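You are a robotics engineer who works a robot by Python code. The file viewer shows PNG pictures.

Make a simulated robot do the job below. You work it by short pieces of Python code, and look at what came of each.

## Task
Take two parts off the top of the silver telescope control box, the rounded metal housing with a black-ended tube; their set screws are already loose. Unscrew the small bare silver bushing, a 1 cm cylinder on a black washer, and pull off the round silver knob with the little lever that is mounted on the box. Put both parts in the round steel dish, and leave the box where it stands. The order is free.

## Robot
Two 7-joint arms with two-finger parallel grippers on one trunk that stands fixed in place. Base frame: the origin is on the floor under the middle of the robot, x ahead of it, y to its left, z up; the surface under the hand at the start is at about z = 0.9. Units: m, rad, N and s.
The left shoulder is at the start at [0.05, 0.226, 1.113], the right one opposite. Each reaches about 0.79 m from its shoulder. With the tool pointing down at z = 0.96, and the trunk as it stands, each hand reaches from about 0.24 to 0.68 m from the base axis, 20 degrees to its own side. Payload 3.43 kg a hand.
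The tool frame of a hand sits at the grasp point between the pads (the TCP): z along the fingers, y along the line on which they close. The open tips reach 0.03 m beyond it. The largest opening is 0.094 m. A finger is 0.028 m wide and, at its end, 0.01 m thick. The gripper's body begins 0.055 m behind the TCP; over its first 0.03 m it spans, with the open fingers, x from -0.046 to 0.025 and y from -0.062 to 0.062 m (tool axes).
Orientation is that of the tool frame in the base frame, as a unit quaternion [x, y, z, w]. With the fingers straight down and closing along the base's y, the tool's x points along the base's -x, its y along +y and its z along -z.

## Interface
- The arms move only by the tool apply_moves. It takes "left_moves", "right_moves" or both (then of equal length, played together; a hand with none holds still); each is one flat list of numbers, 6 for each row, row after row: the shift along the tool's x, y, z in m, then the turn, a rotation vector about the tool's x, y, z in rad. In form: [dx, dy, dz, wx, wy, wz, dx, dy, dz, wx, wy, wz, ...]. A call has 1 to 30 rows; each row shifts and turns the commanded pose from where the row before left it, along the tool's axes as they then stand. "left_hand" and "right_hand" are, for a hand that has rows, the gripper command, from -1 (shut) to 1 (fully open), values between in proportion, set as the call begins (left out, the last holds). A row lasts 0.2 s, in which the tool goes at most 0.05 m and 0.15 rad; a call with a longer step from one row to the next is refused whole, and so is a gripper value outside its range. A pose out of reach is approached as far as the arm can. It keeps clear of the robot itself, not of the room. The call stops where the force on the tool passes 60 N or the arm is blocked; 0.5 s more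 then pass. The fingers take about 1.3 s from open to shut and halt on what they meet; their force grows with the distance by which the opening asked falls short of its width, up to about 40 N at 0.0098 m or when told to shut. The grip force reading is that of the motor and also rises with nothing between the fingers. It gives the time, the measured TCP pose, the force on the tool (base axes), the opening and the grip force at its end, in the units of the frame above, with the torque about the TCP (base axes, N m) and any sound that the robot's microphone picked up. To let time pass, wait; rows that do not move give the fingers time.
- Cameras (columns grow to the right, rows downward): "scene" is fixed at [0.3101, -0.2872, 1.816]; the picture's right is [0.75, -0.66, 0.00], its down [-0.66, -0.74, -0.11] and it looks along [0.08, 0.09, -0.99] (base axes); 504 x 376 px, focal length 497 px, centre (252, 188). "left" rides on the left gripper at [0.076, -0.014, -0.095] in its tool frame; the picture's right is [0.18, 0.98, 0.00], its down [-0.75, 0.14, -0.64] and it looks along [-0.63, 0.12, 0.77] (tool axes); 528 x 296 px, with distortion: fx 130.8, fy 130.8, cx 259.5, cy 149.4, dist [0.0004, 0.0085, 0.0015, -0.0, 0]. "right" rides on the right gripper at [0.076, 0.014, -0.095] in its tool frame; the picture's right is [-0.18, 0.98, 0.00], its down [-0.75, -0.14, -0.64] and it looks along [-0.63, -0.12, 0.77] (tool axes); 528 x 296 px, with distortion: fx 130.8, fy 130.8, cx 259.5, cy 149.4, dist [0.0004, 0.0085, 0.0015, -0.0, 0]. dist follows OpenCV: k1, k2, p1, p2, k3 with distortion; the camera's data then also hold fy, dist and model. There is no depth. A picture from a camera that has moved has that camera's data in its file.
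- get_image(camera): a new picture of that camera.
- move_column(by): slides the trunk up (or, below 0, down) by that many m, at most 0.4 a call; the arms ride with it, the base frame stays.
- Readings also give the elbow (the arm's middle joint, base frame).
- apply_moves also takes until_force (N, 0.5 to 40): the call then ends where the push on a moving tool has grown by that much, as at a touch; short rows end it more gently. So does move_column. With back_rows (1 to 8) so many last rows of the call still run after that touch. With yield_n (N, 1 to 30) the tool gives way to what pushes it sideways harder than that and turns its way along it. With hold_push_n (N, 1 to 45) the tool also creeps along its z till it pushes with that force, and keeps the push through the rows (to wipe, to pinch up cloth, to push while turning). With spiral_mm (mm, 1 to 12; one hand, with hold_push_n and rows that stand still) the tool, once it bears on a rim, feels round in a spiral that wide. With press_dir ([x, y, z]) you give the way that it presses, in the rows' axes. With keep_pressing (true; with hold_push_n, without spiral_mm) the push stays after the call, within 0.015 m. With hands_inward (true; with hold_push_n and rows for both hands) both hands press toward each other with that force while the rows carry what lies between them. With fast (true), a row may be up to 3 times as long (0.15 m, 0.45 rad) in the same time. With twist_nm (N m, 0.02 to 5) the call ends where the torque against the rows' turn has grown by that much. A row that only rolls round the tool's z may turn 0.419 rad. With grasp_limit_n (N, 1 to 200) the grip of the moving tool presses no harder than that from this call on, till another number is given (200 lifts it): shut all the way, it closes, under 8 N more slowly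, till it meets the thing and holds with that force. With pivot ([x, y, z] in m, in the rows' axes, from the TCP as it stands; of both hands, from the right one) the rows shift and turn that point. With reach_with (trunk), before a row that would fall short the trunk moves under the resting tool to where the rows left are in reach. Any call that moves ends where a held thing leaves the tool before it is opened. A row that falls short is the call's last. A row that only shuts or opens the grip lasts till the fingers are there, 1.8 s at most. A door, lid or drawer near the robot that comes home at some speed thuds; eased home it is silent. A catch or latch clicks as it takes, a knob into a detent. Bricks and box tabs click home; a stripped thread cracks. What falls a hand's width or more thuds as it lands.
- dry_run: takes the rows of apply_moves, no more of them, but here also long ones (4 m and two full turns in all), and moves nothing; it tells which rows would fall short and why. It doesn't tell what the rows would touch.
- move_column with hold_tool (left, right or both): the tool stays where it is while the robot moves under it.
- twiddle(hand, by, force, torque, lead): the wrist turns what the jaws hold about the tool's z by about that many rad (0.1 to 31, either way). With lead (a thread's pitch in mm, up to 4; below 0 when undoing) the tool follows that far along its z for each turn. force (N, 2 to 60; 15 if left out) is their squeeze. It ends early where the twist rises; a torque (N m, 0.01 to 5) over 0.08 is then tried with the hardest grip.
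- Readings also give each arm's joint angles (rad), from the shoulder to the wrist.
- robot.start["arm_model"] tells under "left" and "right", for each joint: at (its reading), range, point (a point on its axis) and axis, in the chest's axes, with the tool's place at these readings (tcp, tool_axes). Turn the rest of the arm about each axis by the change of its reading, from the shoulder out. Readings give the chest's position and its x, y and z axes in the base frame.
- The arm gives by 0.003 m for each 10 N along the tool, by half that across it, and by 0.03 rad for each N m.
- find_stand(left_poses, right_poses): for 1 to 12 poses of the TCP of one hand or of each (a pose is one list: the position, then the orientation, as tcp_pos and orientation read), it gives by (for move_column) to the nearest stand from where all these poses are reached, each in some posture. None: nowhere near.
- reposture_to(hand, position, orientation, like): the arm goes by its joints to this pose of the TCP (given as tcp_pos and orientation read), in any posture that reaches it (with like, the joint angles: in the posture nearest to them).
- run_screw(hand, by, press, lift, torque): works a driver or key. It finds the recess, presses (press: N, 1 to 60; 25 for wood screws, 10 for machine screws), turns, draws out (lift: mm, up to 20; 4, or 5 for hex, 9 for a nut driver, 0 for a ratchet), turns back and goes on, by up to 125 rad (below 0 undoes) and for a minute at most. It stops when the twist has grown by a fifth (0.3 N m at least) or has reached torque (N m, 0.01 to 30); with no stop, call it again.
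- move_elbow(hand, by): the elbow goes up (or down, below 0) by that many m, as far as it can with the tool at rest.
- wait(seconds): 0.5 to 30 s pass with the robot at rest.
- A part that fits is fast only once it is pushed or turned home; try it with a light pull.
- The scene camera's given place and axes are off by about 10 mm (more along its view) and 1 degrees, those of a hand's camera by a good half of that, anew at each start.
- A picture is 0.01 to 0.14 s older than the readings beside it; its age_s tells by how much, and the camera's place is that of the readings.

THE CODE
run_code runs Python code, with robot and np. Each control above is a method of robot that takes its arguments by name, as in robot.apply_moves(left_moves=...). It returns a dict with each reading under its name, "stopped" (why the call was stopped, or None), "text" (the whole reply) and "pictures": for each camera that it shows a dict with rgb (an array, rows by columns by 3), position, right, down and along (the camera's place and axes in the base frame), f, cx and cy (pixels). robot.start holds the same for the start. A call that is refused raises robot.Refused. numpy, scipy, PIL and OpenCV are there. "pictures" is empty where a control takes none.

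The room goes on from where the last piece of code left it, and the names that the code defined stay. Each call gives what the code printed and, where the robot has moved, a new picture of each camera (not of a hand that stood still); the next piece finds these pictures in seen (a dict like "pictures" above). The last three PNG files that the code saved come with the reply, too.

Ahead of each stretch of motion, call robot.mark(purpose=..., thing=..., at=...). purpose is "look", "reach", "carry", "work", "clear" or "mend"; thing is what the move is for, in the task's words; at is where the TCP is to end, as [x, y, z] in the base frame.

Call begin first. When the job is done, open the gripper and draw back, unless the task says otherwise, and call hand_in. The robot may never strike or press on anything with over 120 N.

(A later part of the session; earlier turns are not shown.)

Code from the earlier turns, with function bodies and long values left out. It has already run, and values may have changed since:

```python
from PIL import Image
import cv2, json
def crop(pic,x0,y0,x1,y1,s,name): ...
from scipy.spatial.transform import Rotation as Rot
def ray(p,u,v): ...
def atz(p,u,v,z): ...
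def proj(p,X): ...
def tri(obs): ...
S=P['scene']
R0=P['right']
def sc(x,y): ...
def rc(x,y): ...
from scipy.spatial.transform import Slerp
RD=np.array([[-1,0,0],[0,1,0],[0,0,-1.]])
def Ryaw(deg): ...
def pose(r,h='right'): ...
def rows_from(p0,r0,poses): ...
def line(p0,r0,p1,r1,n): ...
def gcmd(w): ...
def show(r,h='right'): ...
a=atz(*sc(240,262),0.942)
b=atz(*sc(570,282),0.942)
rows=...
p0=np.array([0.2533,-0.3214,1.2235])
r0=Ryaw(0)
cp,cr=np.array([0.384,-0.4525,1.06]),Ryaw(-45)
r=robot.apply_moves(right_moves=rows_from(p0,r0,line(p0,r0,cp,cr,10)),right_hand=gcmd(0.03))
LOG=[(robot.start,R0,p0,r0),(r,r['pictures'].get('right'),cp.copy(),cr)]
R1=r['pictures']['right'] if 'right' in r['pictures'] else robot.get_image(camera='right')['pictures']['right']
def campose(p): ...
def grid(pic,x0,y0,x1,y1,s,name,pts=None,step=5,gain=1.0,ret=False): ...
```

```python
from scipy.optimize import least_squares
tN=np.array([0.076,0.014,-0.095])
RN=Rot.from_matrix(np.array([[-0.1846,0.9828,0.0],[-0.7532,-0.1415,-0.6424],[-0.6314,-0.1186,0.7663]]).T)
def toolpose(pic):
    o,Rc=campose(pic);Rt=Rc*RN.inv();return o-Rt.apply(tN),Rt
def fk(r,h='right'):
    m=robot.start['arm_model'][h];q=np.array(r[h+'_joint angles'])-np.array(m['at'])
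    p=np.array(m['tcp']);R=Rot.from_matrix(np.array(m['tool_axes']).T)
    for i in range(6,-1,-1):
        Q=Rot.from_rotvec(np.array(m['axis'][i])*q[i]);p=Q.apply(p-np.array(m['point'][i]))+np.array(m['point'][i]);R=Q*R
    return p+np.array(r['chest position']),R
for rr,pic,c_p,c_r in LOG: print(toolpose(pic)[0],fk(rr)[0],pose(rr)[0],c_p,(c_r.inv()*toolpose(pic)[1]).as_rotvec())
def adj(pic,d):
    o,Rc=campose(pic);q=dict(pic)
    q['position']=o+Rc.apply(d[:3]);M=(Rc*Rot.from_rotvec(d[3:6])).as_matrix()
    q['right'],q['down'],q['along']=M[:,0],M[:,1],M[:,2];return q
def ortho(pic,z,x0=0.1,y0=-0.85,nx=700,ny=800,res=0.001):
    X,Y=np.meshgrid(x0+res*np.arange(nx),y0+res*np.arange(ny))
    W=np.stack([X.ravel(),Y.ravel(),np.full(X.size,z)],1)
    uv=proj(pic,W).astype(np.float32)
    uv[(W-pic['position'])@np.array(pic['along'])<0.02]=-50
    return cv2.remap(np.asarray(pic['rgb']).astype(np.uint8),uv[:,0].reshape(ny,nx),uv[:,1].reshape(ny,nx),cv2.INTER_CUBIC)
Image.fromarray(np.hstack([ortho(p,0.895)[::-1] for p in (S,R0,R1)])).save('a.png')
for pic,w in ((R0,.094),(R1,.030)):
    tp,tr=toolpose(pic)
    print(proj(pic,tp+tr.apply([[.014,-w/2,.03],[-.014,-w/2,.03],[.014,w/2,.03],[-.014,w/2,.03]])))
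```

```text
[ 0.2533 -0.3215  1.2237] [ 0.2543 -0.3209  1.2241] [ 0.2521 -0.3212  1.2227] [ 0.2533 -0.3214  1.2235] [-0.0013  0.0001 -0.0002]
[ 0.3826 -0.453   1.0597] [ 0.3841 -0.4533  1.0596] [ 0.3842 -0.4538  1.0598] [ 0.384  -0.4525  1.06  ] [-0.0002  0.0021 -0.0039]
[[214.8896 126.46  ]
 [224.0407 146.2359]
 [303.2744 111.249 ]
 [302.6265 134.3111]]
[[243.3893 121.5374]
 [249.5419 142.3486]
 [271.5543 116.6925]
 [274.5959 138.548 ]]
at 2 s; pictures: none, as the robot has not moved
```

View /workdir/runs/start0/a.png

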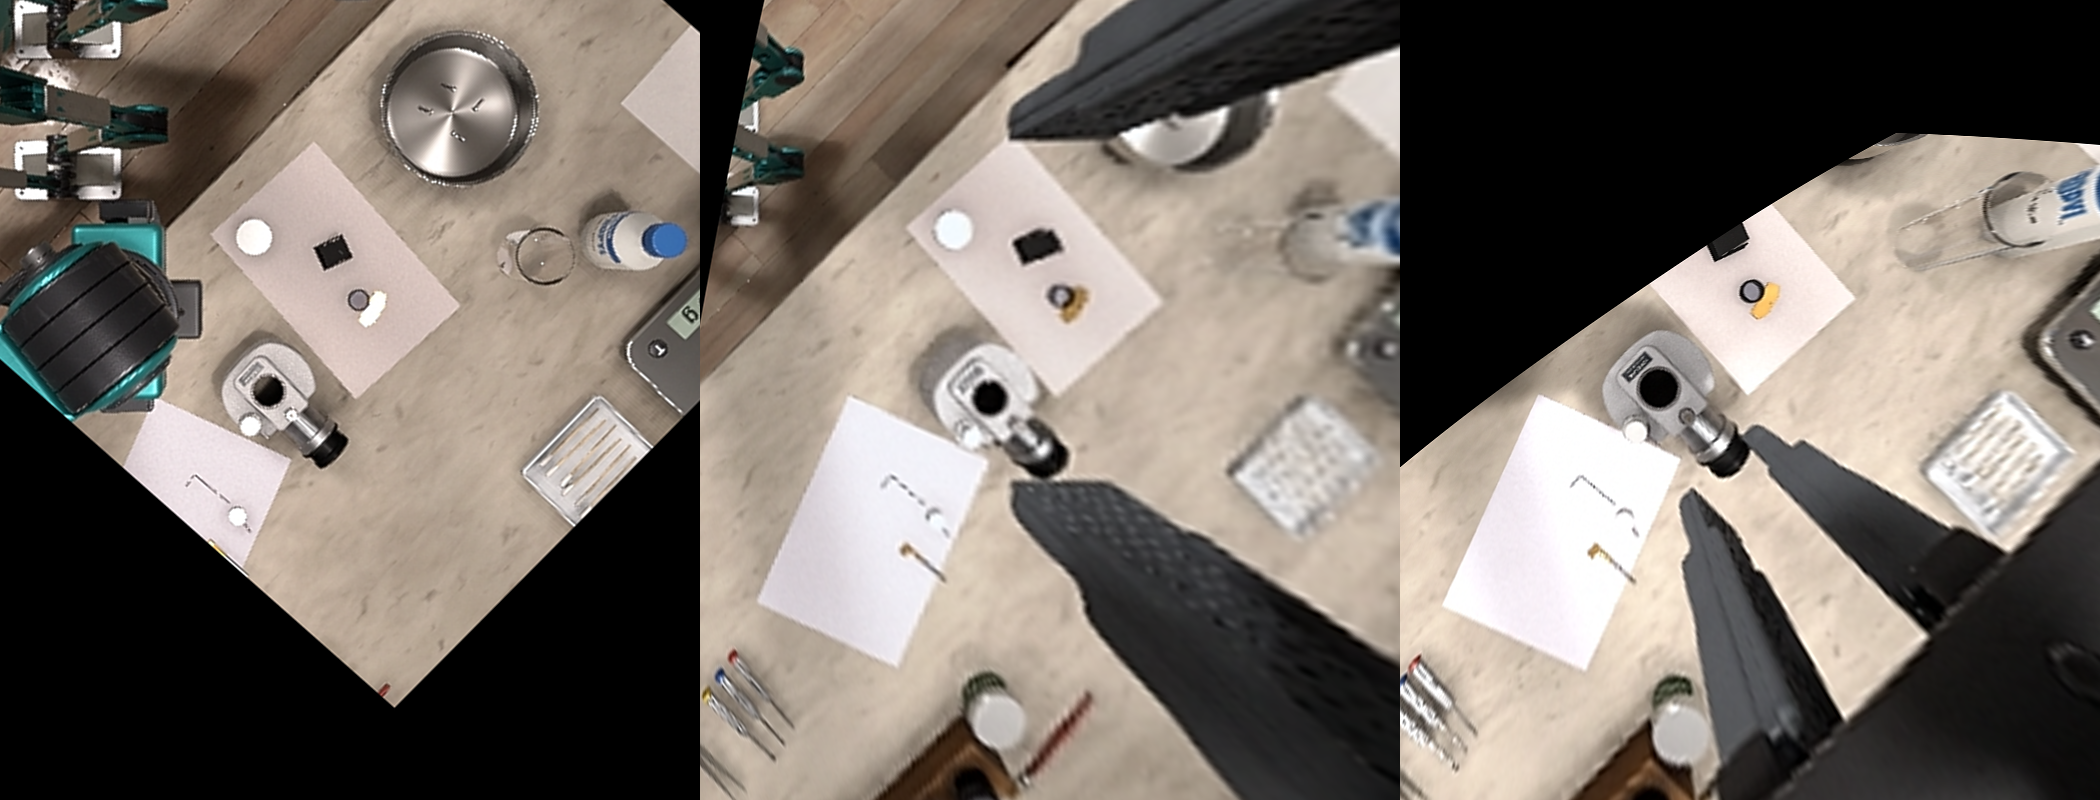

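```python
from scipy.ndimage import map_coordinates
def o2p(pic,c,rw): return proj(pic,[0.1+.001*c,-.85+.001*(799-rw),0.895])[0]
VIEWS=[S,R0,R1]
corn=[(0,0,0,316,142),(0,0,1,460,306),(0,0,2,356,397),(0,0,3,212,236),(1,0,1,462,300),(1,0,2,355,396),(1,0,3,206,228),(2,0,1,455,298),(2,0,2,348,394),
(0,1,0,158,396),(0,1,1,290,461),(1,1,0,149,395),(1,1,1,288,461),(1,1,2,197,667),(1,1,3,57,601),(2,1,0,138,394),(2,1,1,280,459),(2,1,2,186,670),(2,1,3,43,605)]
corn=[(v,p,k,o2p(VIEWS[v],c,rw)) for v,p,k,c,rw in corn]
FING=[(1,.0941,1,-1,212.6,132.6),(1,.0941,-1,-1,221.9,151.5),(1,.0941,1,1,304.4,116.6),(1,.0941,-1,1,304.0,139.5),(2,.03,1,-1,241.6,127.5),(2,.03,-1,-1,247.8,147.5),(2,.03,1,1,272.2,121.8)]
def rect(q,z):
    c=np.array(q[:2]);a=np.array([np.cos(q[2]),np.sin(q[2])]);b=np.array([-a[1],a[0]])
    return np.array([list(c+i*a*q[3]/2+j*b*q[4]/2)+[z] for i,j in((-1,1),(1,1),(1,-1),(-1,-1))])
# x: hand6, scene6, z, paperA5, paperB5, finger3, per-view6
def cams(x):
    return [adj(VIEWS[0],x[6:12])]+[adj(adj(v,x[26+6*i:32+6*i]),x[:6]) for i,v in enumerate(VIEWS[1:])]
def resid(x,edges=None,usef=True):
    C=cams(x);Q=[rect(x[13:18],x[12]),rect(x[18:23],x[12])];res=[]
    if edges is None:
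        for v,p,k,uv in corn: res+=list((proj(C[v],Q[p][k])[0]-uv)/.5)
    else:
        for v,p,k,uvs in edges:
            c=C[v];A,B=Q[p][k],Q[p][(k+1)%4];n=np.cross(A-c['position'],B-c['position'])
            nc=np.array([n@c['right'],n@c['down'],n@c['along']]);nc/=np.hypot(nc[0],nc[1])
            res+=list((uvs@nc[:2]+nc[2])*c['f']/.5)
    for v,w,sx,sy,u,vv in FING:
        tp,tr=toolpose(VIEWS[v]);res+=list((proj(adj(VIEWS[v],x[:6]),tp+tr.apply([sx*(.014+x[23]),sy*(w/2+x[24]),.03+x[25]]))[0]-[u,vv])/(.35 if usef else 100))
    res+=list(x[:3]/.005)+list(x[3:6]/.01)+list(x[6:9]/.012)+list(x[9:12]/.017)+[x[23]/.0005,x[24]/.001,x[25]/.001]
    for i in range(len(VIEWS)-1): res+=list(x[26+6*i:29+6*i]/.0005)+list(x[29+6*i:32+6*i]/.001)
    return np.array(res)
def findedges(x):
    C=cams(x);Q=[rect(x[13:18],x[12]),rect(x[18:23],x[12])];E=[]
    for v,c in enumerate(C):
        im=np.asarray(c['rgb']).astype(float);H,W=im.shape[:2]
        K=np.array([[c['f'],0,c['cx']],[0,c['f'],c['cy']],[0,0,1]])
        for p in range(2):
            for k in range(4):
                A,B=Q[p][k],Q[p][(k+1)%4];cen=Q[p].mean(0);pts=[]
                for t in np.linspace(.04,.96,24):
                    X=A+(B-A)*t
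                    if (X-c['position'])@c['along']<.03: continue
                    a,b,ci=proj(c,[X,X+(B-A)*.01,X+(cen-X)*.02])
                    if not(6<a[0]<W-7 and 6<a[1]<H-7): continue
                    d=(b-a)/np.linalg.norm(b-a);n=np.array([-d[1],d[0]]);n*=np.sign(n@(ci-a))
                    s=np.arange(-4,4.01,.1)
                    pr=np.mean([map_coordinates(im[...,2],[a[1]+s*n[1]+j*d[1],a[0]+s*n[0]+j*d[0]],order=1) for j in(-1,0,1)],0)
                    lo,hi=pr[:12].mean(),pr[-12:].mean()
                    if hi-lo<25 or lo<95 or pr[:12].std()>6 or pr[-12:].std()>6 or pr.min()<lo-20: continue
                    m=(lo+hi)/2;i=np.where((pr[:-1]<m)&(pr[1:]>=m))[0]
                    if len(i)!=1: continue
                    i=i[0];ss=s[i]+.1*(m-pr[i])/(pr[i+1]-pr[i])
                    if abs(ss)<2: pts.append(a+ss*n)
                if len(pts)>2: E.append((v,p,k,cv2.undistortPointsIter(np.array(pts)[:,None],K,np.array(c.get('dist',np.zeros(5)),float),None,None,(3,100,1e-9))[:,0]))
    return E
x=np.zeros(26+12);x[12]=.895;x[13:18]=[.436,-.32,-.85,.22,.14];x[18:23]=[.27,-.58,-.44,.15,.22]
s=least_squares(resid,x,x_scale=.01);x=s.x;print(x,s.cost)
def report(s):
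    x=s.x;sd=np.sqrt(np.diag(np.linalg.inv(s.jac.T@s.jac)))
    print('mount(tool)',RN.apply(x[:3]),RN.apply(x[3:6]),'sd',sd[:6]);print('scene',x[6:12]);print('z',x[12],sd[12],'papers',x[13:23],'fing',x[23:26]);print(x[26:].reshape(-1,6),'rms',np.sqrt(np.mean(s.fun**2)),len(s.fun))
for usef in (False,True):
    for it in range(2):
        E=findedges(x);s=least_squares(resid,x,x_scale=.01,args=(E,usef),loss='soft_l1',f_scale=2);x=s.x
    report(s)
    C=cams(x)
    print('bush top',tri([(C[0],)+sc(557,402)[1:],(C[1],)+rc(385,605)[1:],(C[2],257.3,102.0)]))
    print('hole',tri([(C[0],)+sc(373,385)[1:],(C[1],)+rc(455,482)[1:],(C[2],252.8,77.8)]))
    print('knob',tri([(C[0],)+sc(430,602)[1:],(C[1],)+rc(285,447)[1:],(C[2],230.3,91.8)]))
```

```text
[-0.0001 -0.0054  0.0025  0.0051  0.0047  0.0046 -0.0052 -0.0015 -0.0042
 -0.0045 -0.0132 -0.0032  0.9028  0.4206 -0.3118 -0.8426  0.216   0.1378
  0.2651 -0.5677 -0.4265  0.1475  0.2163 -0.0002  0.001  -0.0002  0.
 -0.0001  0.      0.0001  0.0002  0.0001 -0.      0.0001 -0.     -0.0001
 -0.0001  0.    ] 13.959472221155446
mount(tool) [0.0013 0.0005 0.0015] [-0.0094  0.006   0.0013] sd [0.002  0.0036 0.0039 0.0026 0.0056 0.0067]
scene [-0.002  -0.0048 -0.0081 -0.0046 -0.0143  0.0022]
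z 0.904522390107918 0.005145032253099407 papers [ 0.4224 -0.3108 -0.8466  0.2191  0.1394  0.2655 -0.5684 -0.4267  0.1496
  0.2191] fing [-0.  0. -0.]
[[-0.     -0.0001  0.      0.0001 -0.0001 -0.0003]
 [ 0.      0.     -0.     -0.      0.0001  0.0004]] rms 0.31231598970320723 486
bush top (array([ 0.3742, -0.4442,  0.967 ]), [0.0003368645318307472, 0.0007018125761724472, 0.0004504416756876264])
hole (array([ 0.3533, -0.4233,  0.9555]), [0.00037113384422094933, 0.00017526298218046508, 0.000237010256152521])
knob (array([ 0.3361, -0.4554,  0.9597]), [0.0002252720765330706, 0.00019829351917684764, 2.8018493224690834e-05])
mount(tool) [ 0.0023 -0.0001  0.0052] [-0.0098  0.006  -0.0008] sd [0.0004 0.0007 0.0013 0.0023 0.0027 0.0029]
scene [-0.0019 -0.0035 -0.0041 -0.0045 -0.0156  0.0003]
z 0.9010330688602916 0.0018410532269346038 papers [ 0.4212 -0.3105 -0.8447  0.2189  0.1393  0.2649 -0.5681 -0.4246  0.1495
  0.2188] fing [-0.0002  0.001  -0.0002]
[[ 0.0001 -0.0001  0.0001  0.0002  0.0001 -0.0002]
 [-0.      0.0001 -0.     -0.0002  0.0001  0.0003]] rms 0.3299154516117931 486
bush top (array([ 0.3733, -0.4438,  0.9634]), [0.0003527554185239649, 0.000719446487158918, 0.0004879471595074714])
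hole (array([ 0.3524, -0.423 ,  0.952 ]), [0.0003921038024887297, 0.00019376156867329262, 0.00026205633733029606])
knob (array([ 0.3353, -0.4551,  0.9562]), [0.0002224978834403733, 0.00018239249548662306, 6.385681737326496e-05])
at 2 s; pictures: none, as the robot has not moved
```

```python
def look(r):
    pic=robot.get_image(camera='right')['pictures']['right'];LOG.append((r,pic,cp.copy(),cr))
    tp,tr=toolpose(pic);print('tool',tp,'cmd',cp,'rot err',(cr.inv()*tr).as_rotvec(),'fk',fk(r)[0]);return pic
p0,r0=toolpose(R1)
p0=cp.copy();r0=cr
cp,cr=np.array([0.3738,-0.4438,1.006]),Ryaw(-135)
robot.mark(purpose='reach',thing='small silver bushing',at=[0.3735,-0.4438,0.985])
r=robot.apply_moves(right_moves=rows_from(p0,r0,line(p0,r0,cp,cr,17)))
show(r);R2=look(r)
grid(R2,205,80,315,170,12,'a.png',pts=proj(adj(R2,x[:6]),[[0.3733,-0.4438,0.9634],[0.3524,-0.423,0.952],[0.3353,-0.4551,0.9562]]))
```

```text
t 6.1
stopped None
right_tcp_pos [0.3751, -0.4431, 1.0057]
right_orientation [0.923, 0.384, -0.002, -0.003]
right_wrist_force [-0.6, -0.3, 0.9]
right_torque [0.02, -0.02, -0.03]
right_grip_width 0.0301
right_grasp_force 0.1
right_joint angles [-0.159, 2.25, -0.106, 1.812, -0.937, 1.185, -0.656]
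chest position [0.0004, 0.0003, 1.1128]
tool [ 0.3734 -0.4415  1.0055] cmd [ 0.3738 -0.4438  1.006 ] rot err [ 0.0055 -0.0012 -0.0024] fk [ 0.3754 -0.4423  1.0057]
at 6 s; pictures: scene, right, a.png
```

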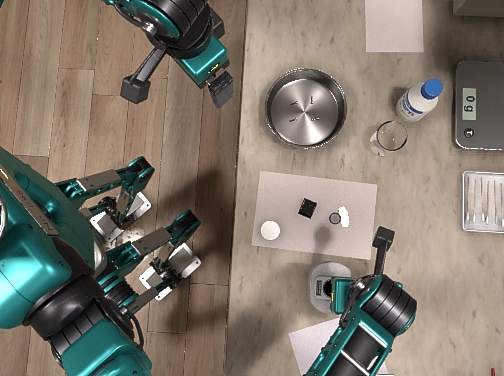

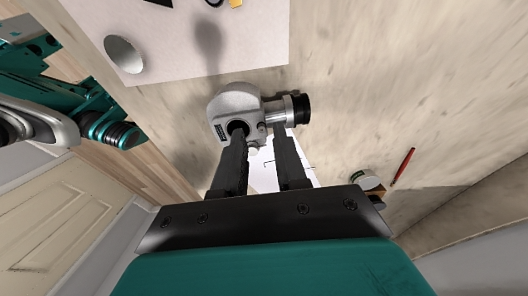

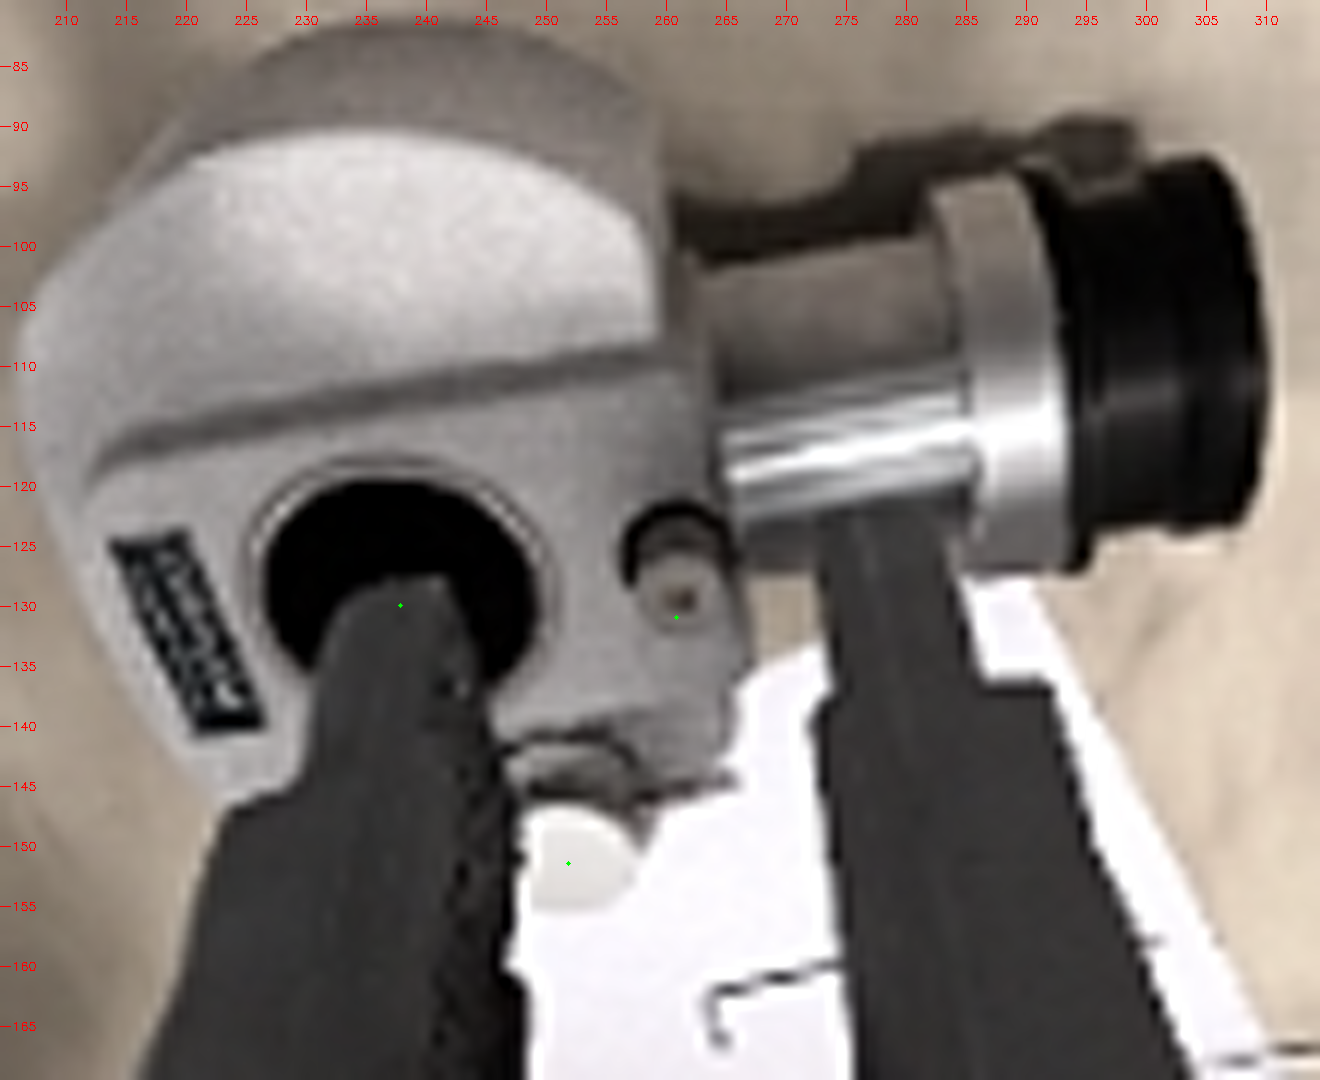

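```python
def besttool(i):
    rr,pic,_,_=LOG[i];a=toolpose(pic);b=pose(rr);c=fk(rr)
    return (a[0]+b[0]+c[0])/3,Rot.concatenate([a[1],b[1],c[1]]).mean()
def fixview(i):
    tp,tr=besttool(i);q=dict(LOG[i][1]);q['position']=tp+tr.apply(tN);M=(tr*RN).as_matrix();q['right'],q['down'],q['along']=M[:,0],M[:,1],M[:,2];return q
def refit():
    global VIEWS,x,C,s
    VIEWS=[S]+[fixview(i) for i in range(len(LOG))]
    x=np.r_[x,np.zeros(26+6*len(LOG)-len(x))]
    for it in range(3):
        E=findedges(x);s=least_squares(resid,x,x_scale=.01,args=(E,True),loss='soft_l1',f_scale=2);x=s.x
    report(s);C=cams(x);print([(v,p,k,len(u)) for v,p,k,u in E if v==len(LOG)])
refit()
for i in range(len(LOG)):print(besttool(i)[0],(LOG[i][3].inv()*besttool(i)[1]).as_rotvec())
B=tri([(C[0],)+sc(557,402)[1:],(C[2],257.3,102.0),(C[3],261.1,129.3)]);print('bush top',B)
print('bush top 2',tri([(C[2],257.3,102.0),(C[3],261.1,129.3)]))
Wh=tri([(C[2],257.3,100.0),(C[3],260.8,125.7)]);print('washer',Wh)
print('hole',tri([(C[0],)+sc(373,385)[1:],(C[2],252.8,78.0),(C[3],237.9,130.0)]))
Kn=tri([(C[0],)+sc(430,602)[1:],(C[1],)+rc(285,447)[1:],(C[2],230.3,91.8),(C[3],251.8,151.2)]);print('knob',Kn)
print('lever tip',tri([(C[0],)+sc(550,587)[1:],(C[2],238,105),(C[3],266,144.7)]))
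def circ(c,rad,n=24): return np.array([[c[0]+rad*np.cos(t),c[1]+rad*np.sin(t),c[2]] for t in np.linspace(0,2*np.pi,n,endpoint=False)])
M=np.vstack([circ(B[0],.0045),circ([B[0][0],B[0][1],.952],.0063),circ(Kn[0],.009)])
Image.fromarray(np.hstack([grid(R1,245,88,270,113,28,'',proj(C[2],M),ret=True),grid(R2,249,115,274,140,28,'',proj(C[3],M),ret=True)])).save('b.png')
```

```text
mount(tool) [0.0023 0.     0.0052] [-0.0089  0.0058 -0.0009] sd [0.0004 0.0007 0.0011 0.0019 0.0024 0.0027]
scene [-0.0032 -0.0035 -0.005  -0.004  -0.0136 -0.    ]
z 0.9006499738142539 0.0013501979235815411 papers [ 0.4221 -0.3107 -0.8442  0.2194  0.1395  0.2655 -0.5687 -0.4248  0.1498
  0.2193] fing [-0.0002  0.0011 -0.0002]
[[-0.      0.0001  0.     -0.0002 -0.0002 -0.0004]
 [-0.0001  0.     -0.0001  0.0001  0.0001  0.0005]
 [-0.     -0.0001  0.0001  0.0001  0.0001 -0.0001]] rms 0.31994347024433867 555
[(3, 0, 1, 8), (3, 0, 2, 24), (3, 0, 3, 11), (3, 1, 1, 17), (3, 1, 3, 3)]
[ 0.2532 -0.3212  1.2235] [-0.0017 -0.0005 -0.0003]
[ 0.3836 -0.4534  1.0597] [-0.0002  0.0022 -0.0037]
[ 0.3746 -0.4423  1.0056] [ 0.0058 -0.0013 -0.0021]
bush top (array([ 0.3746, -0.4447,  0.9596]), [0.00017227940564013315, 9.038749175744904e-05, 9.467527595833883e-05])
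bush top 2 (array([ 0.3747, -0.4447,  0.9596]), [2.1913802469498242e-05, 2.1913802469137413e-05])
washer (array([ 0.3746, -0.4446,  0.9512]), [0.00012238967074453176, 0.00012238967074440312])
hole (array([ 0.3532, -0.4236,  0.9514]), [0.00045066580021811627, 0.00015304900040345414, 0.0003468181747523111])
knob (array([ 0.3361, -0.4557,  0.9553]), [0.00023964120107794162, 0.00023644135728577494, 7.467553270182841e-05, 0.00016464574567042915])
lever tip (array([ 0.3538, -0.4682,  0.9503]), [0.0007188544726574487, 0.000737917695779683, 0.0002563179460875036])
at 6 s; pictures: b.png
```

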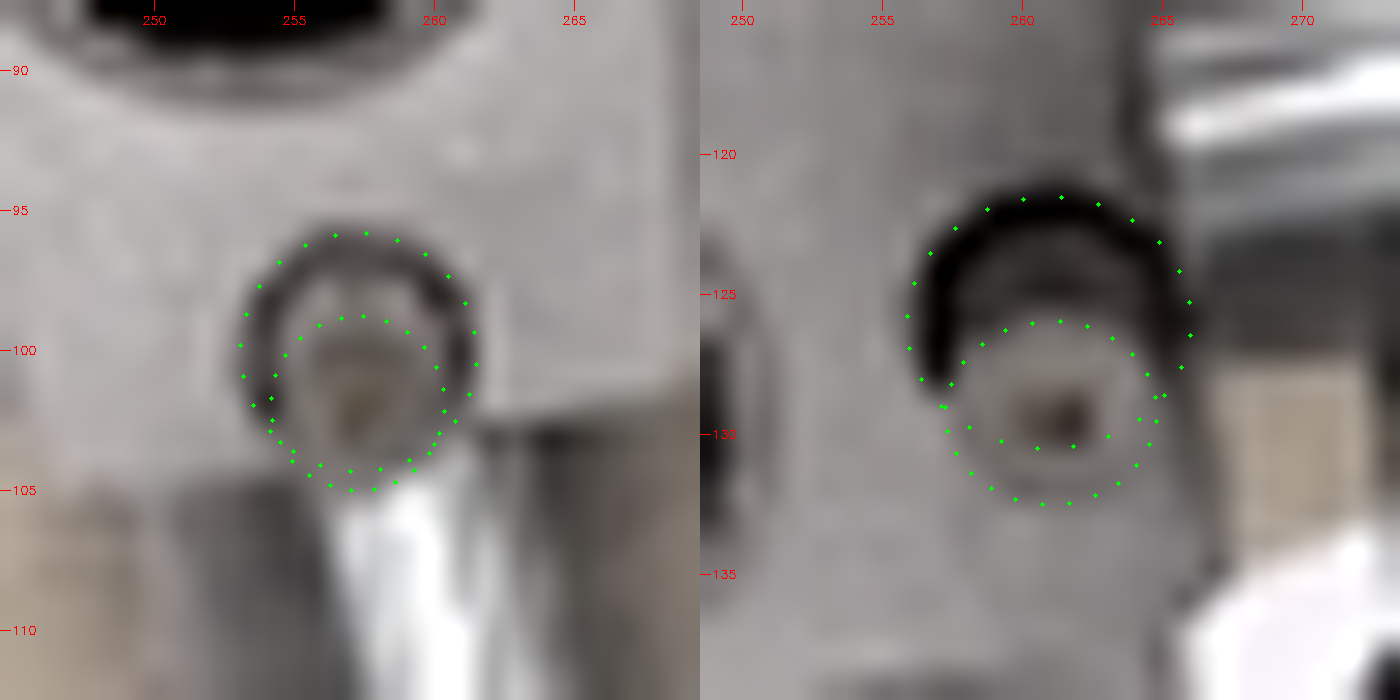

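```python
p0,r0=besttool(2)
cp,cr=np.array([0.3746,-0.4447,0.9835]),Ryaw(-135)
robot.mark(purpose='reach',thing='small silver bushing',at=list(map(float,cp)))
r=robot.apply_moves(right_moves=rows_from(p0,r0,line(p0,r0,cp,cr,6)),right_hand=gcmd(0.018),until_force=4)
show(r);R3=look(r)
refit()
print(besttool(3)[0],(cr.inv()*besttool(3)[1]).as_rotvec())
tp,tr=besttool(3)
T=tp+tr.apply([[0,0,.03],[0,0,.024]])
grid(R3,230,112,295,167,18,'a.png',pts=proj(C[4],np.vstack([M,T])),gain=.7)
```

```text
t 7.6
stopped None
right_tcp_pos [0.3748, -0.4462, 0.9822]
right_orientation [0.924, 0.383, -0.001, 0.002]
right_wrist_force [-0.7, -0.3, -0.5]
right_torque [0.01, 0.03, -0.02]
right_grip_width 0.0184
right_grasp_force 0.1
right_joint angles [-0.195, 2.243, -0.133, 1.827, -0.963, 1.115, -0.651]
chest position [0.0005, 0.0002, 1.113]
tool [ 0.3749 -0.4451  0.9836] cmd [ 0.3746 -0.4447  0.9835] rot err [-0.0033 -0.0018 -0.0022] fk [ 0.3756 -0.4463  0.984 ]
mount(tool) [0.0023 0.     0.0053] [-0.0088  0.0058 -0.0006] sd [0.0004 0.0007 0.0011 0.0018 0.0023 0.0027]
scene [-0.0031 -0.0032 -0.0055 -0.0036 -0.0134  0.0005]
z 0.9002116906733485 0.0012720081493156237 papers [ 0.4223 -0.3108 -0.8446  0.2196  0.1397  0.2654 -0.569  -0.4253  0.1499
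  0.2196] fing [-0.0002  0.001  -0.0002]
[[-0.      0.0001  0.     -0.0002 -0.0003 -0.0002]
 [-0.0002  0.0001  0.     -0.      0.      0.0008]
 [ 0.0002 -0.0003  0.0001  0.0002  0.0002  0.0002]
 [-0.0004  0.0001 -0.0001 -0.     -0.0001 -0.0007]] rms 0.3194621704375598 614
[(4, 0, 1, 7), (4, 0, 2, 23), (4, 0, 3, 9), (4, 1, 1, 15)]
[ 0.3751 -0.4459  0.9833] [-0.0035 -0.0022 -0.0008]
at 8 s; pictures: scene, right, a.png
```

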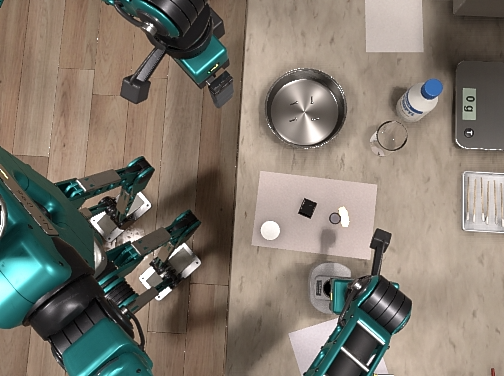

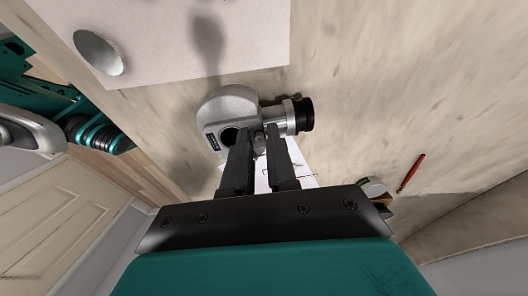

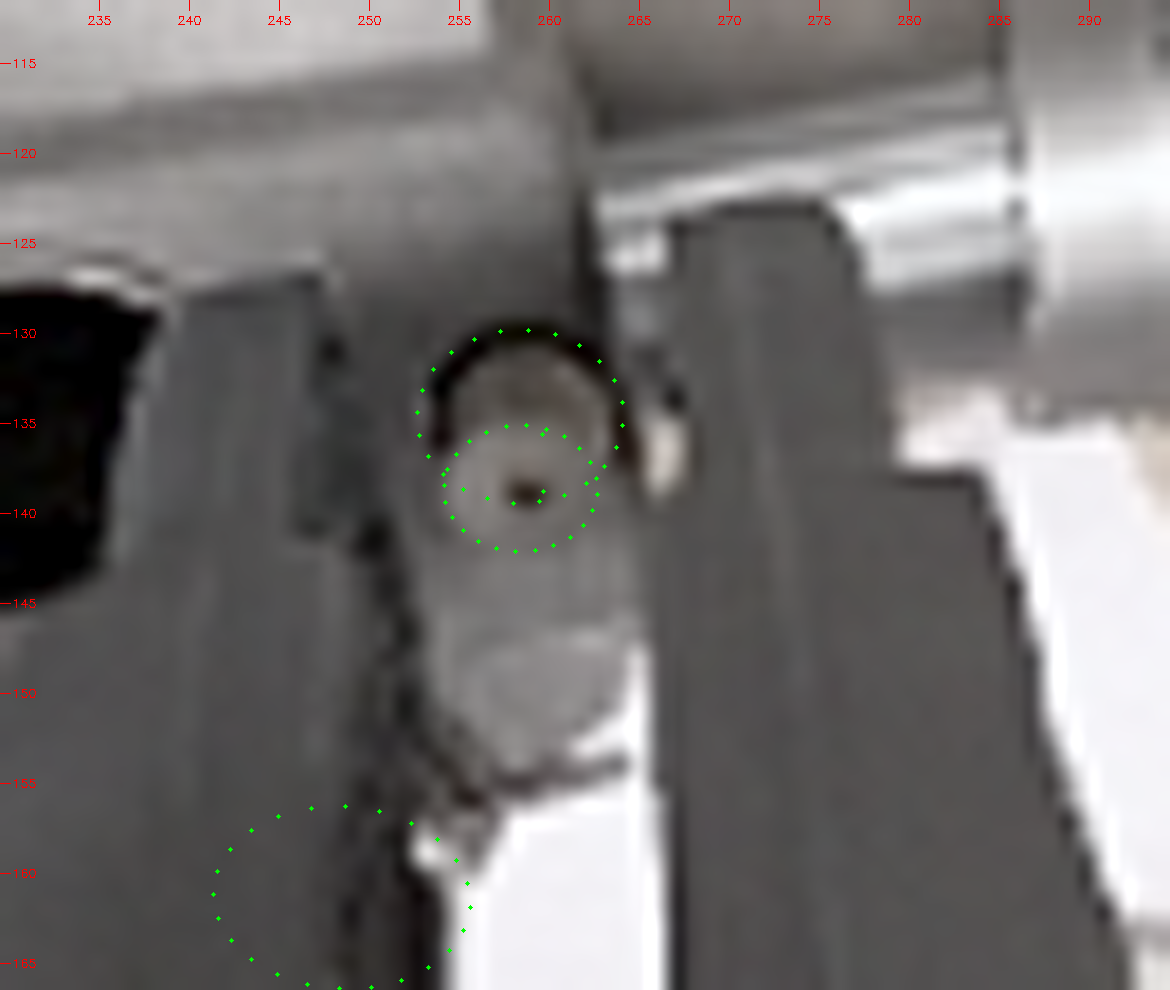

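```python
r=robot.apply_moves(right_moves=[0,-0.0007,0,0.002,0.001,0]+[0]*6*3,right_hand=-1,grasp_limit_n=20)
show(r)
robot.mark(purpose='work',thing='small silver bushing',at=[0.3746,-0.4450,0.9835])
r=robot.apply_moves(right_moves=[0,0,0,0,0,-0.07]*4,twist_nm=0.4)
show(r);print(r['text'].split('chest axes')[-1])
R4=robot.get_image(camera='right')['pictures']['right']
S4=robot.get_image(camera='scene')['pictures']['scene']
M2=np.vstack([M,circ([0.3532,-0.4236,0.9514],.0145)])
grid(R4,195,80,325,180,10,'a.png',pts=proj(adj(R4,x[:6]),M2),gain=.7)
Image.fromarray(np.hstack([grid(p,295,250,365,330,10,'',ret=True) for p in (S,S4)])).save('b.png')
```

```text
t 8.5
stopped None
right_tcp_pos [0.3722, -0.4453, 0.9838]
right_orientation [0.924, 0.383, 0.002, 0.0]
right_wrist_force [0.1, -0.5, 0.4]
right_torque [-0.01, 0.02, 0.01]
right_grip_width 0.0091
right_grasp_force 25.1
right_joint angles [-0.188, 2.239, -0.136, 1.831, -0.963, 1.114, -0.651]
chest position [0.0004, 0.0003, 1.113]
t 9.7
stopped None
right_tcp_pos [0.3722, -0.4448, 0.9839]
right_orientation [0.861, 0.509, 0.002, 0.002]
right_wrist_force [-0.4, -0.2, -0.6]
right_torque [-0.04, 0.0, -0.02]
right_grip_width 0.009
right_grasp_force 24.8
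right_joint angles [-0.175, 2.189, -0.106, 1.836, -1.019, 1.155, -0.895]
chest position [0.0004, 0.0003, 1.113]
: [[1.0, 0.0, 0.0], [0.0, 1.0, 0.0], [0.0, 0.0, 1.0]]
at 10 s; pictures: scene, right, a.png, b.png
```

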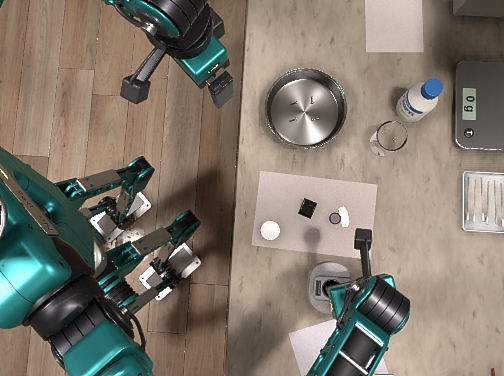

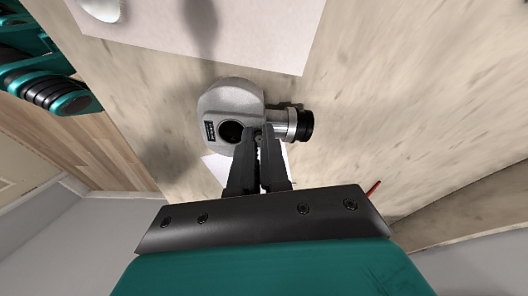

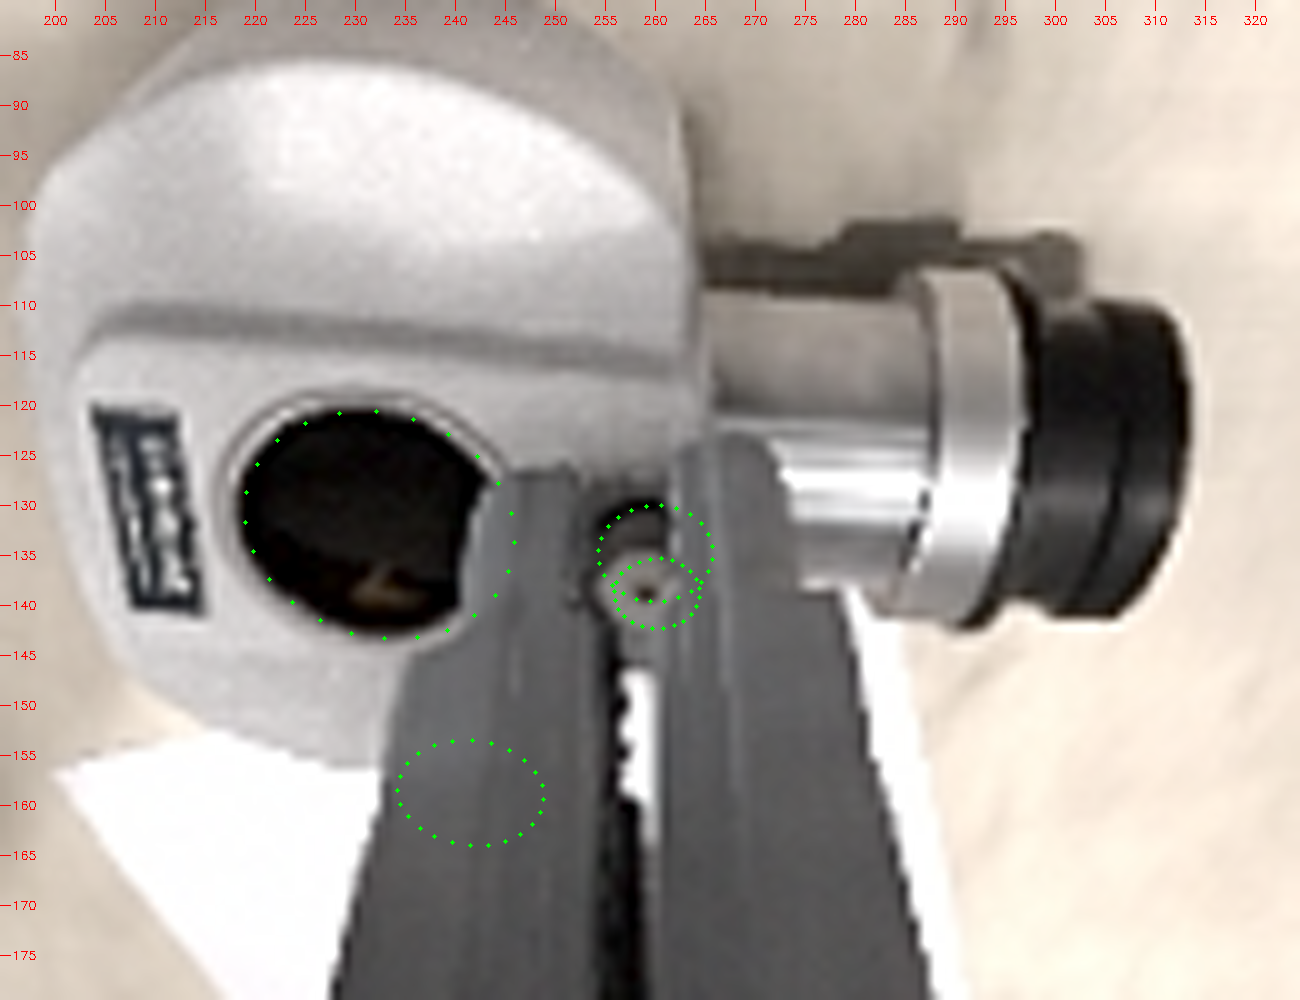

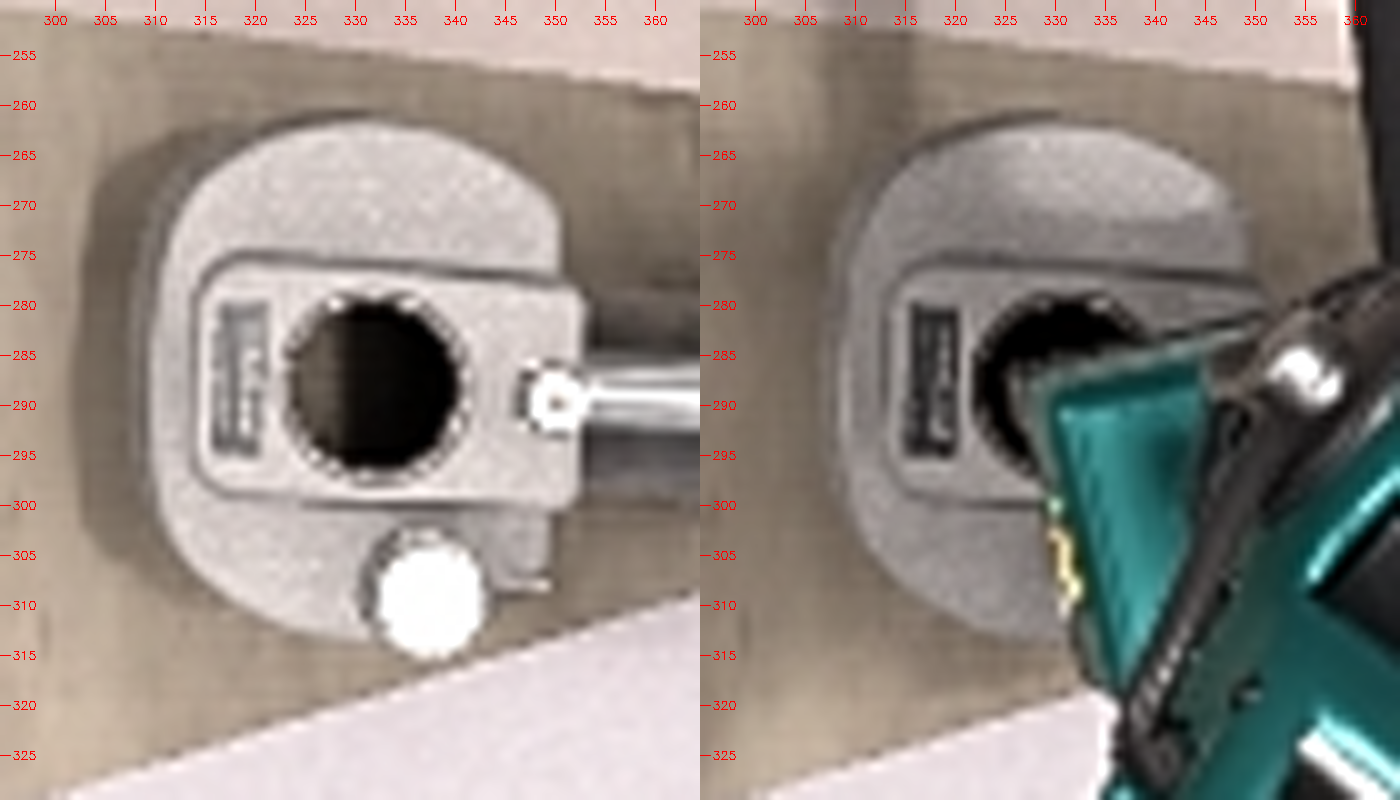

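```python
robot.mark(purpose='work',thing='small silver bushing',at=[0.3735,-0.4445,0.987])
r=robot.twiddle(hand='right',by=-6.3,force=20,lead=-0.7)
print(r['text'])
def check(r):
    global R4,S4
    R4=robot.get_image(camera='right')['pictures']['right']
    S4=robot.get_image(camera='scene')['pictures']['scene']
    print(toolpose(R4)[0],fk(r)[0])
    grid(R4,195,80,325,180,10,'a.png',gain=.7)
    Image.fromarray(np.hstack([grid(p,295,250,365,330,10,'',ret=True) for p in (S,S4)])).save('b.png')
check(r)
```

```text
t: 32.9
left_tcp_pos: [0.407, -0.048, 1.1761]
left_orientation: [0.001, 1.0, 0.001, 0.0]
left_wrist_force: [0.7, -0.4, 0.4]
left_mean force: [0.26, -0.03, -0.02]
left_torque: [0.01, 0.01, 0.03]
left_grip_width: 0.0939
left_grasp_force: 0.0
left_joint angles: [2.047, 0.016, -1.356, 1.201, -1.18, 1.927, -1.833]
left_elbow: [0.319, 0.2111, 1.2568]
right_tcp_pos: [0.3736, -0.4467, 0.9861]
right_orientation: [0.854, 0.52, 0.004, 0.004]
right_wrist_force: [-0.3, 0.4, 0.2]
right_mean force: [-0.07, 0.05, -0.93]
right_torque: [-0.03, 0.02, 0.03]
right_grip_width: 0.016
right_grasp_force: 0.1
right_joint angles: [-0.155, 2.044, -0.002, 1.836, -1.157, 1.29, -0.846]
right_elbow: [0.0922, -0.4964, 1.2494]
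trunk travel left (down, up): [-0.141, 0.126]
chest position: [0.0004, 0.0003, 1.1131]
chest axes: [[1.0, 0.0, 0.0], [0.0, 1.0, 0.0], [0.0, 0.0, 1.0]]
fingers rolled: -6.301
strokes: 4
[ 0.3739 -0.4445  0.9869] [ 0.3749 -0.4454  0.9857]
at 33 s; pictures: scene, right, a.png, b.png
```

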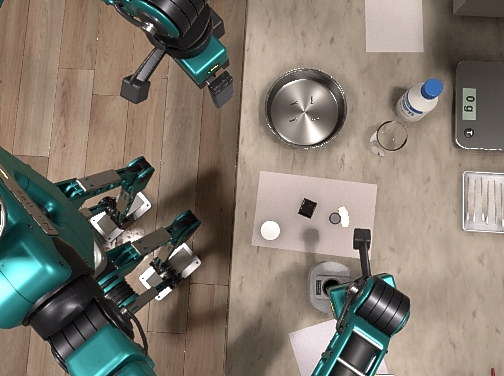

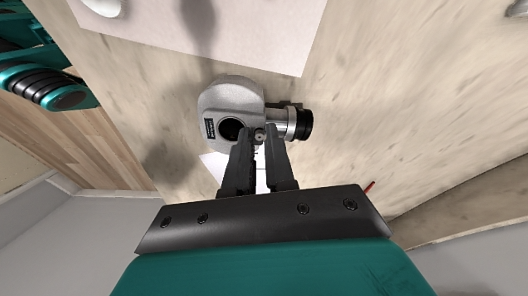

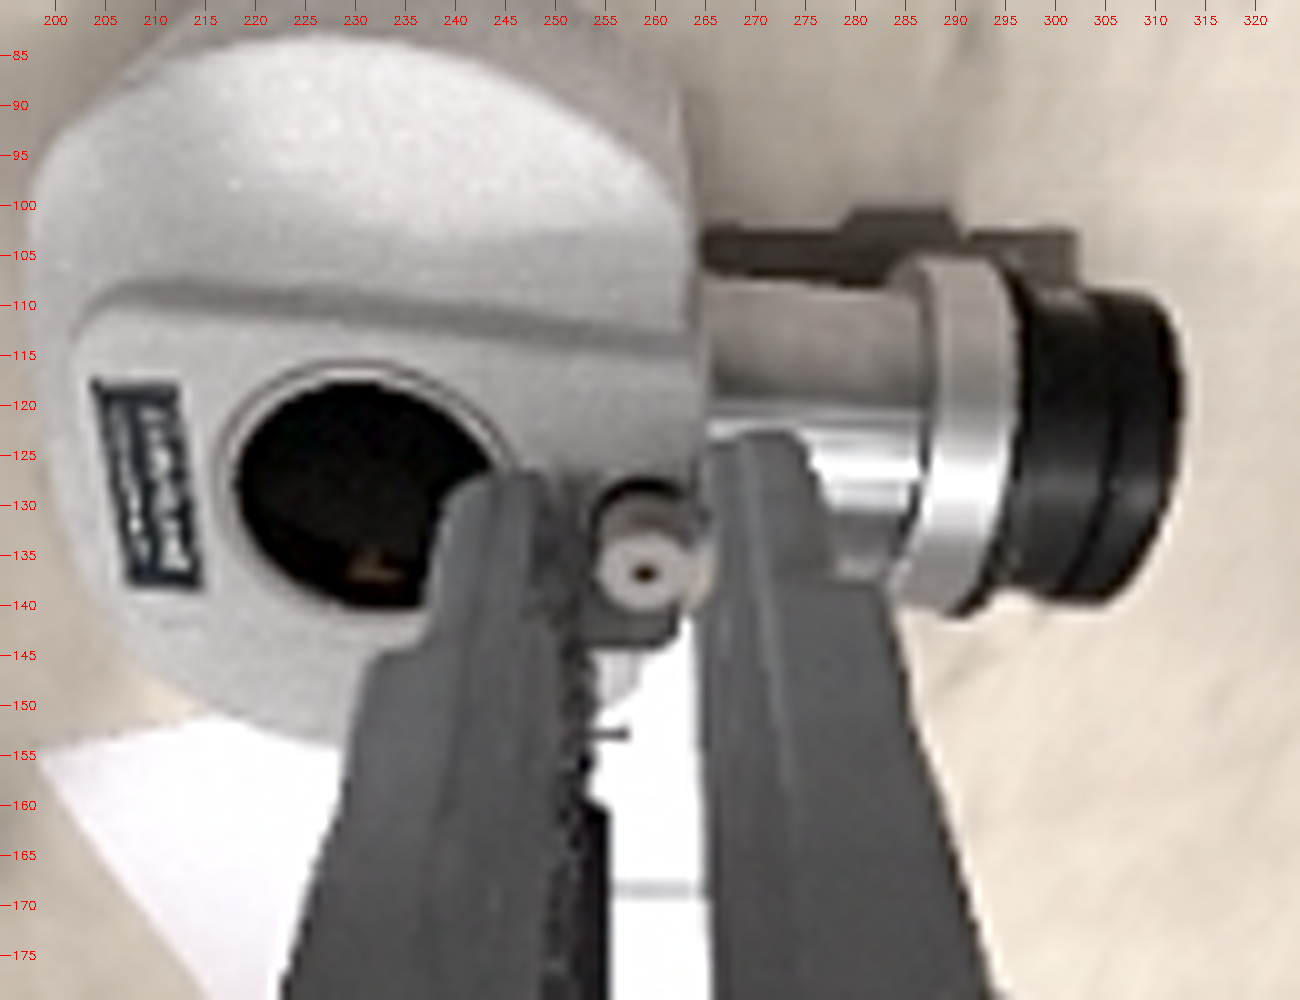

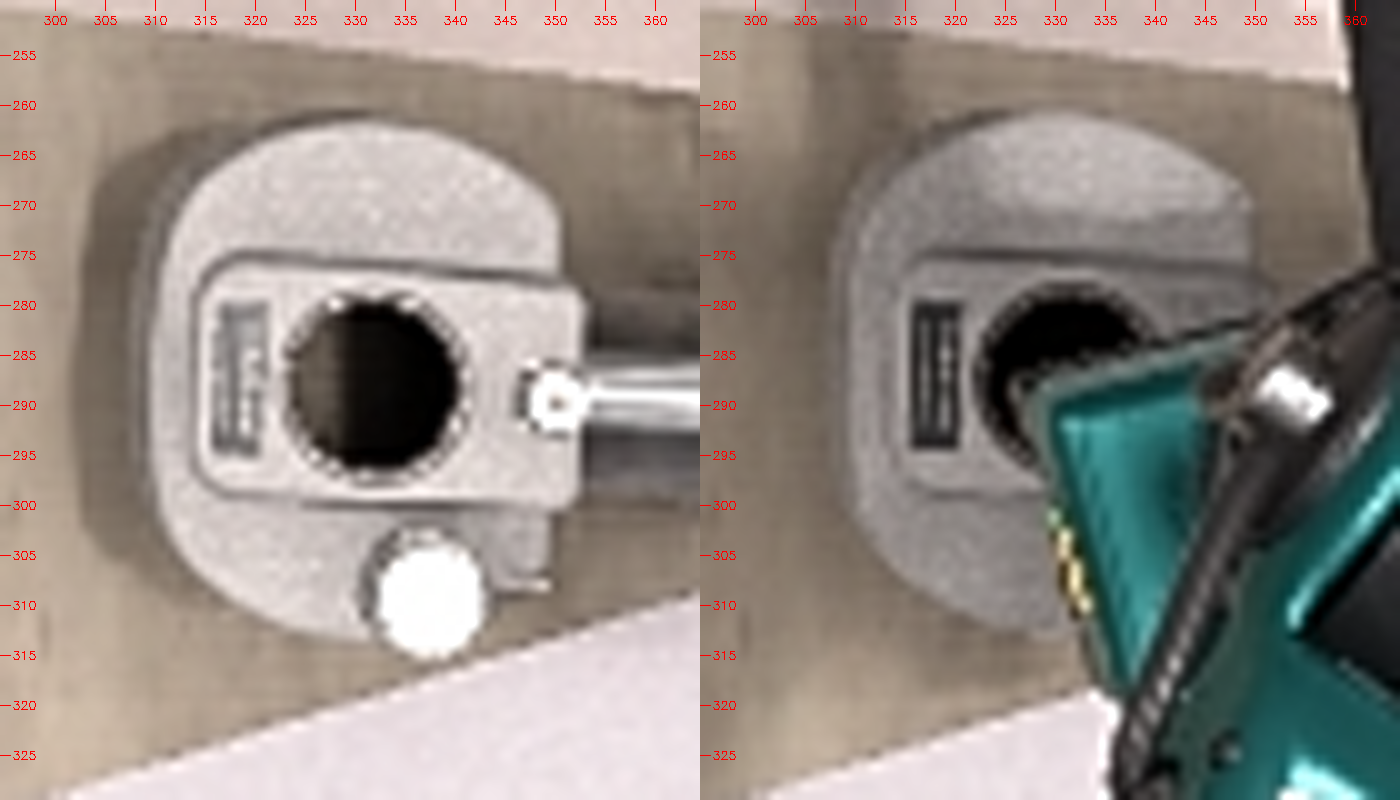

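```python
def yawof(R): 
    xx=R.apply([-1,0,0]);return np.degrees(np.arctan2(xx[1],xx[0]))
def now(r,pic):
    a=toolpose(pic);b=pose(r);c=fk(r)
    return (a[0]+b[0]+c[0])/3,Rot.concatenate([a[1],b[1],c[1]]).mean()
p0,r0=now(r,R4);print(p0,yawof(r0),(Ryaw(yawof(r0)).inv()*r0).as_rotvec())
R5=R4
r=robot.apply_moves(right_moves=[0,0,0.002,0,0,0]);show(r)
r=robot.twiddle(hand='right',by=-12.6,force=20,lead=-0.7)
print(r['text'].split('right_tcp_pos')[1])
check(r)
```

```text
[ 0.3741 -0.4455  0.9862] -117.36847322430887 [-0.0111  0.0018  0.    ]
t 33.4
stopped None
right_tcp_pos [0.3737, -0.4449, 0.9851]
right_orientation [0.854, 0.52, 0.003, 0.005]
right_wrist_force [-0.3, -0.1, -0.3]
right_torque [0.01, -0.01, -0.01]
right_grip_width 0.016
right_grasp_force 0.1
right_joint angles [-0.159, 2.042, -0.002, 1.838, -1.159, 1.286, -0.845]
chest position [0.0004, 0.0003, 1.113]
: [0.3757, -0.4445, 0.9872]
right_orientation: [0.841, 0.541, 0.01, 0.002]
right_wrist_force: [0.3, 0.1, 0.3]
right_mean force: [0.19, 0.21, -1.02]
right_torque: [0.01, 0.0, -0.01]
right_grip_width: 0.016
right_grasp_force: 0.1
right_joint angles: [-0.159, 1.96, 0.07, 1.833, -1.22, 1.365, -0.867]
right_elbow: [0.0887, -0.5072, 1.2256]
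trunk travel left (down, up): [-0.141, 0.126]
chest position: [0.0004, 0.0003, 1.1131]
chest axes: [[1.0, 0.0, 0.0], [0.0, 1.0, 0.0], [0.0, 0.0, 1.0]]
fingers rolled: -12.601
strokes: 6
[ 0.3758 -0.4449  0.9863] [ 0.376  -0.4446  0.9866]
at 72 s; pictures: scene, a.png, b.png
```

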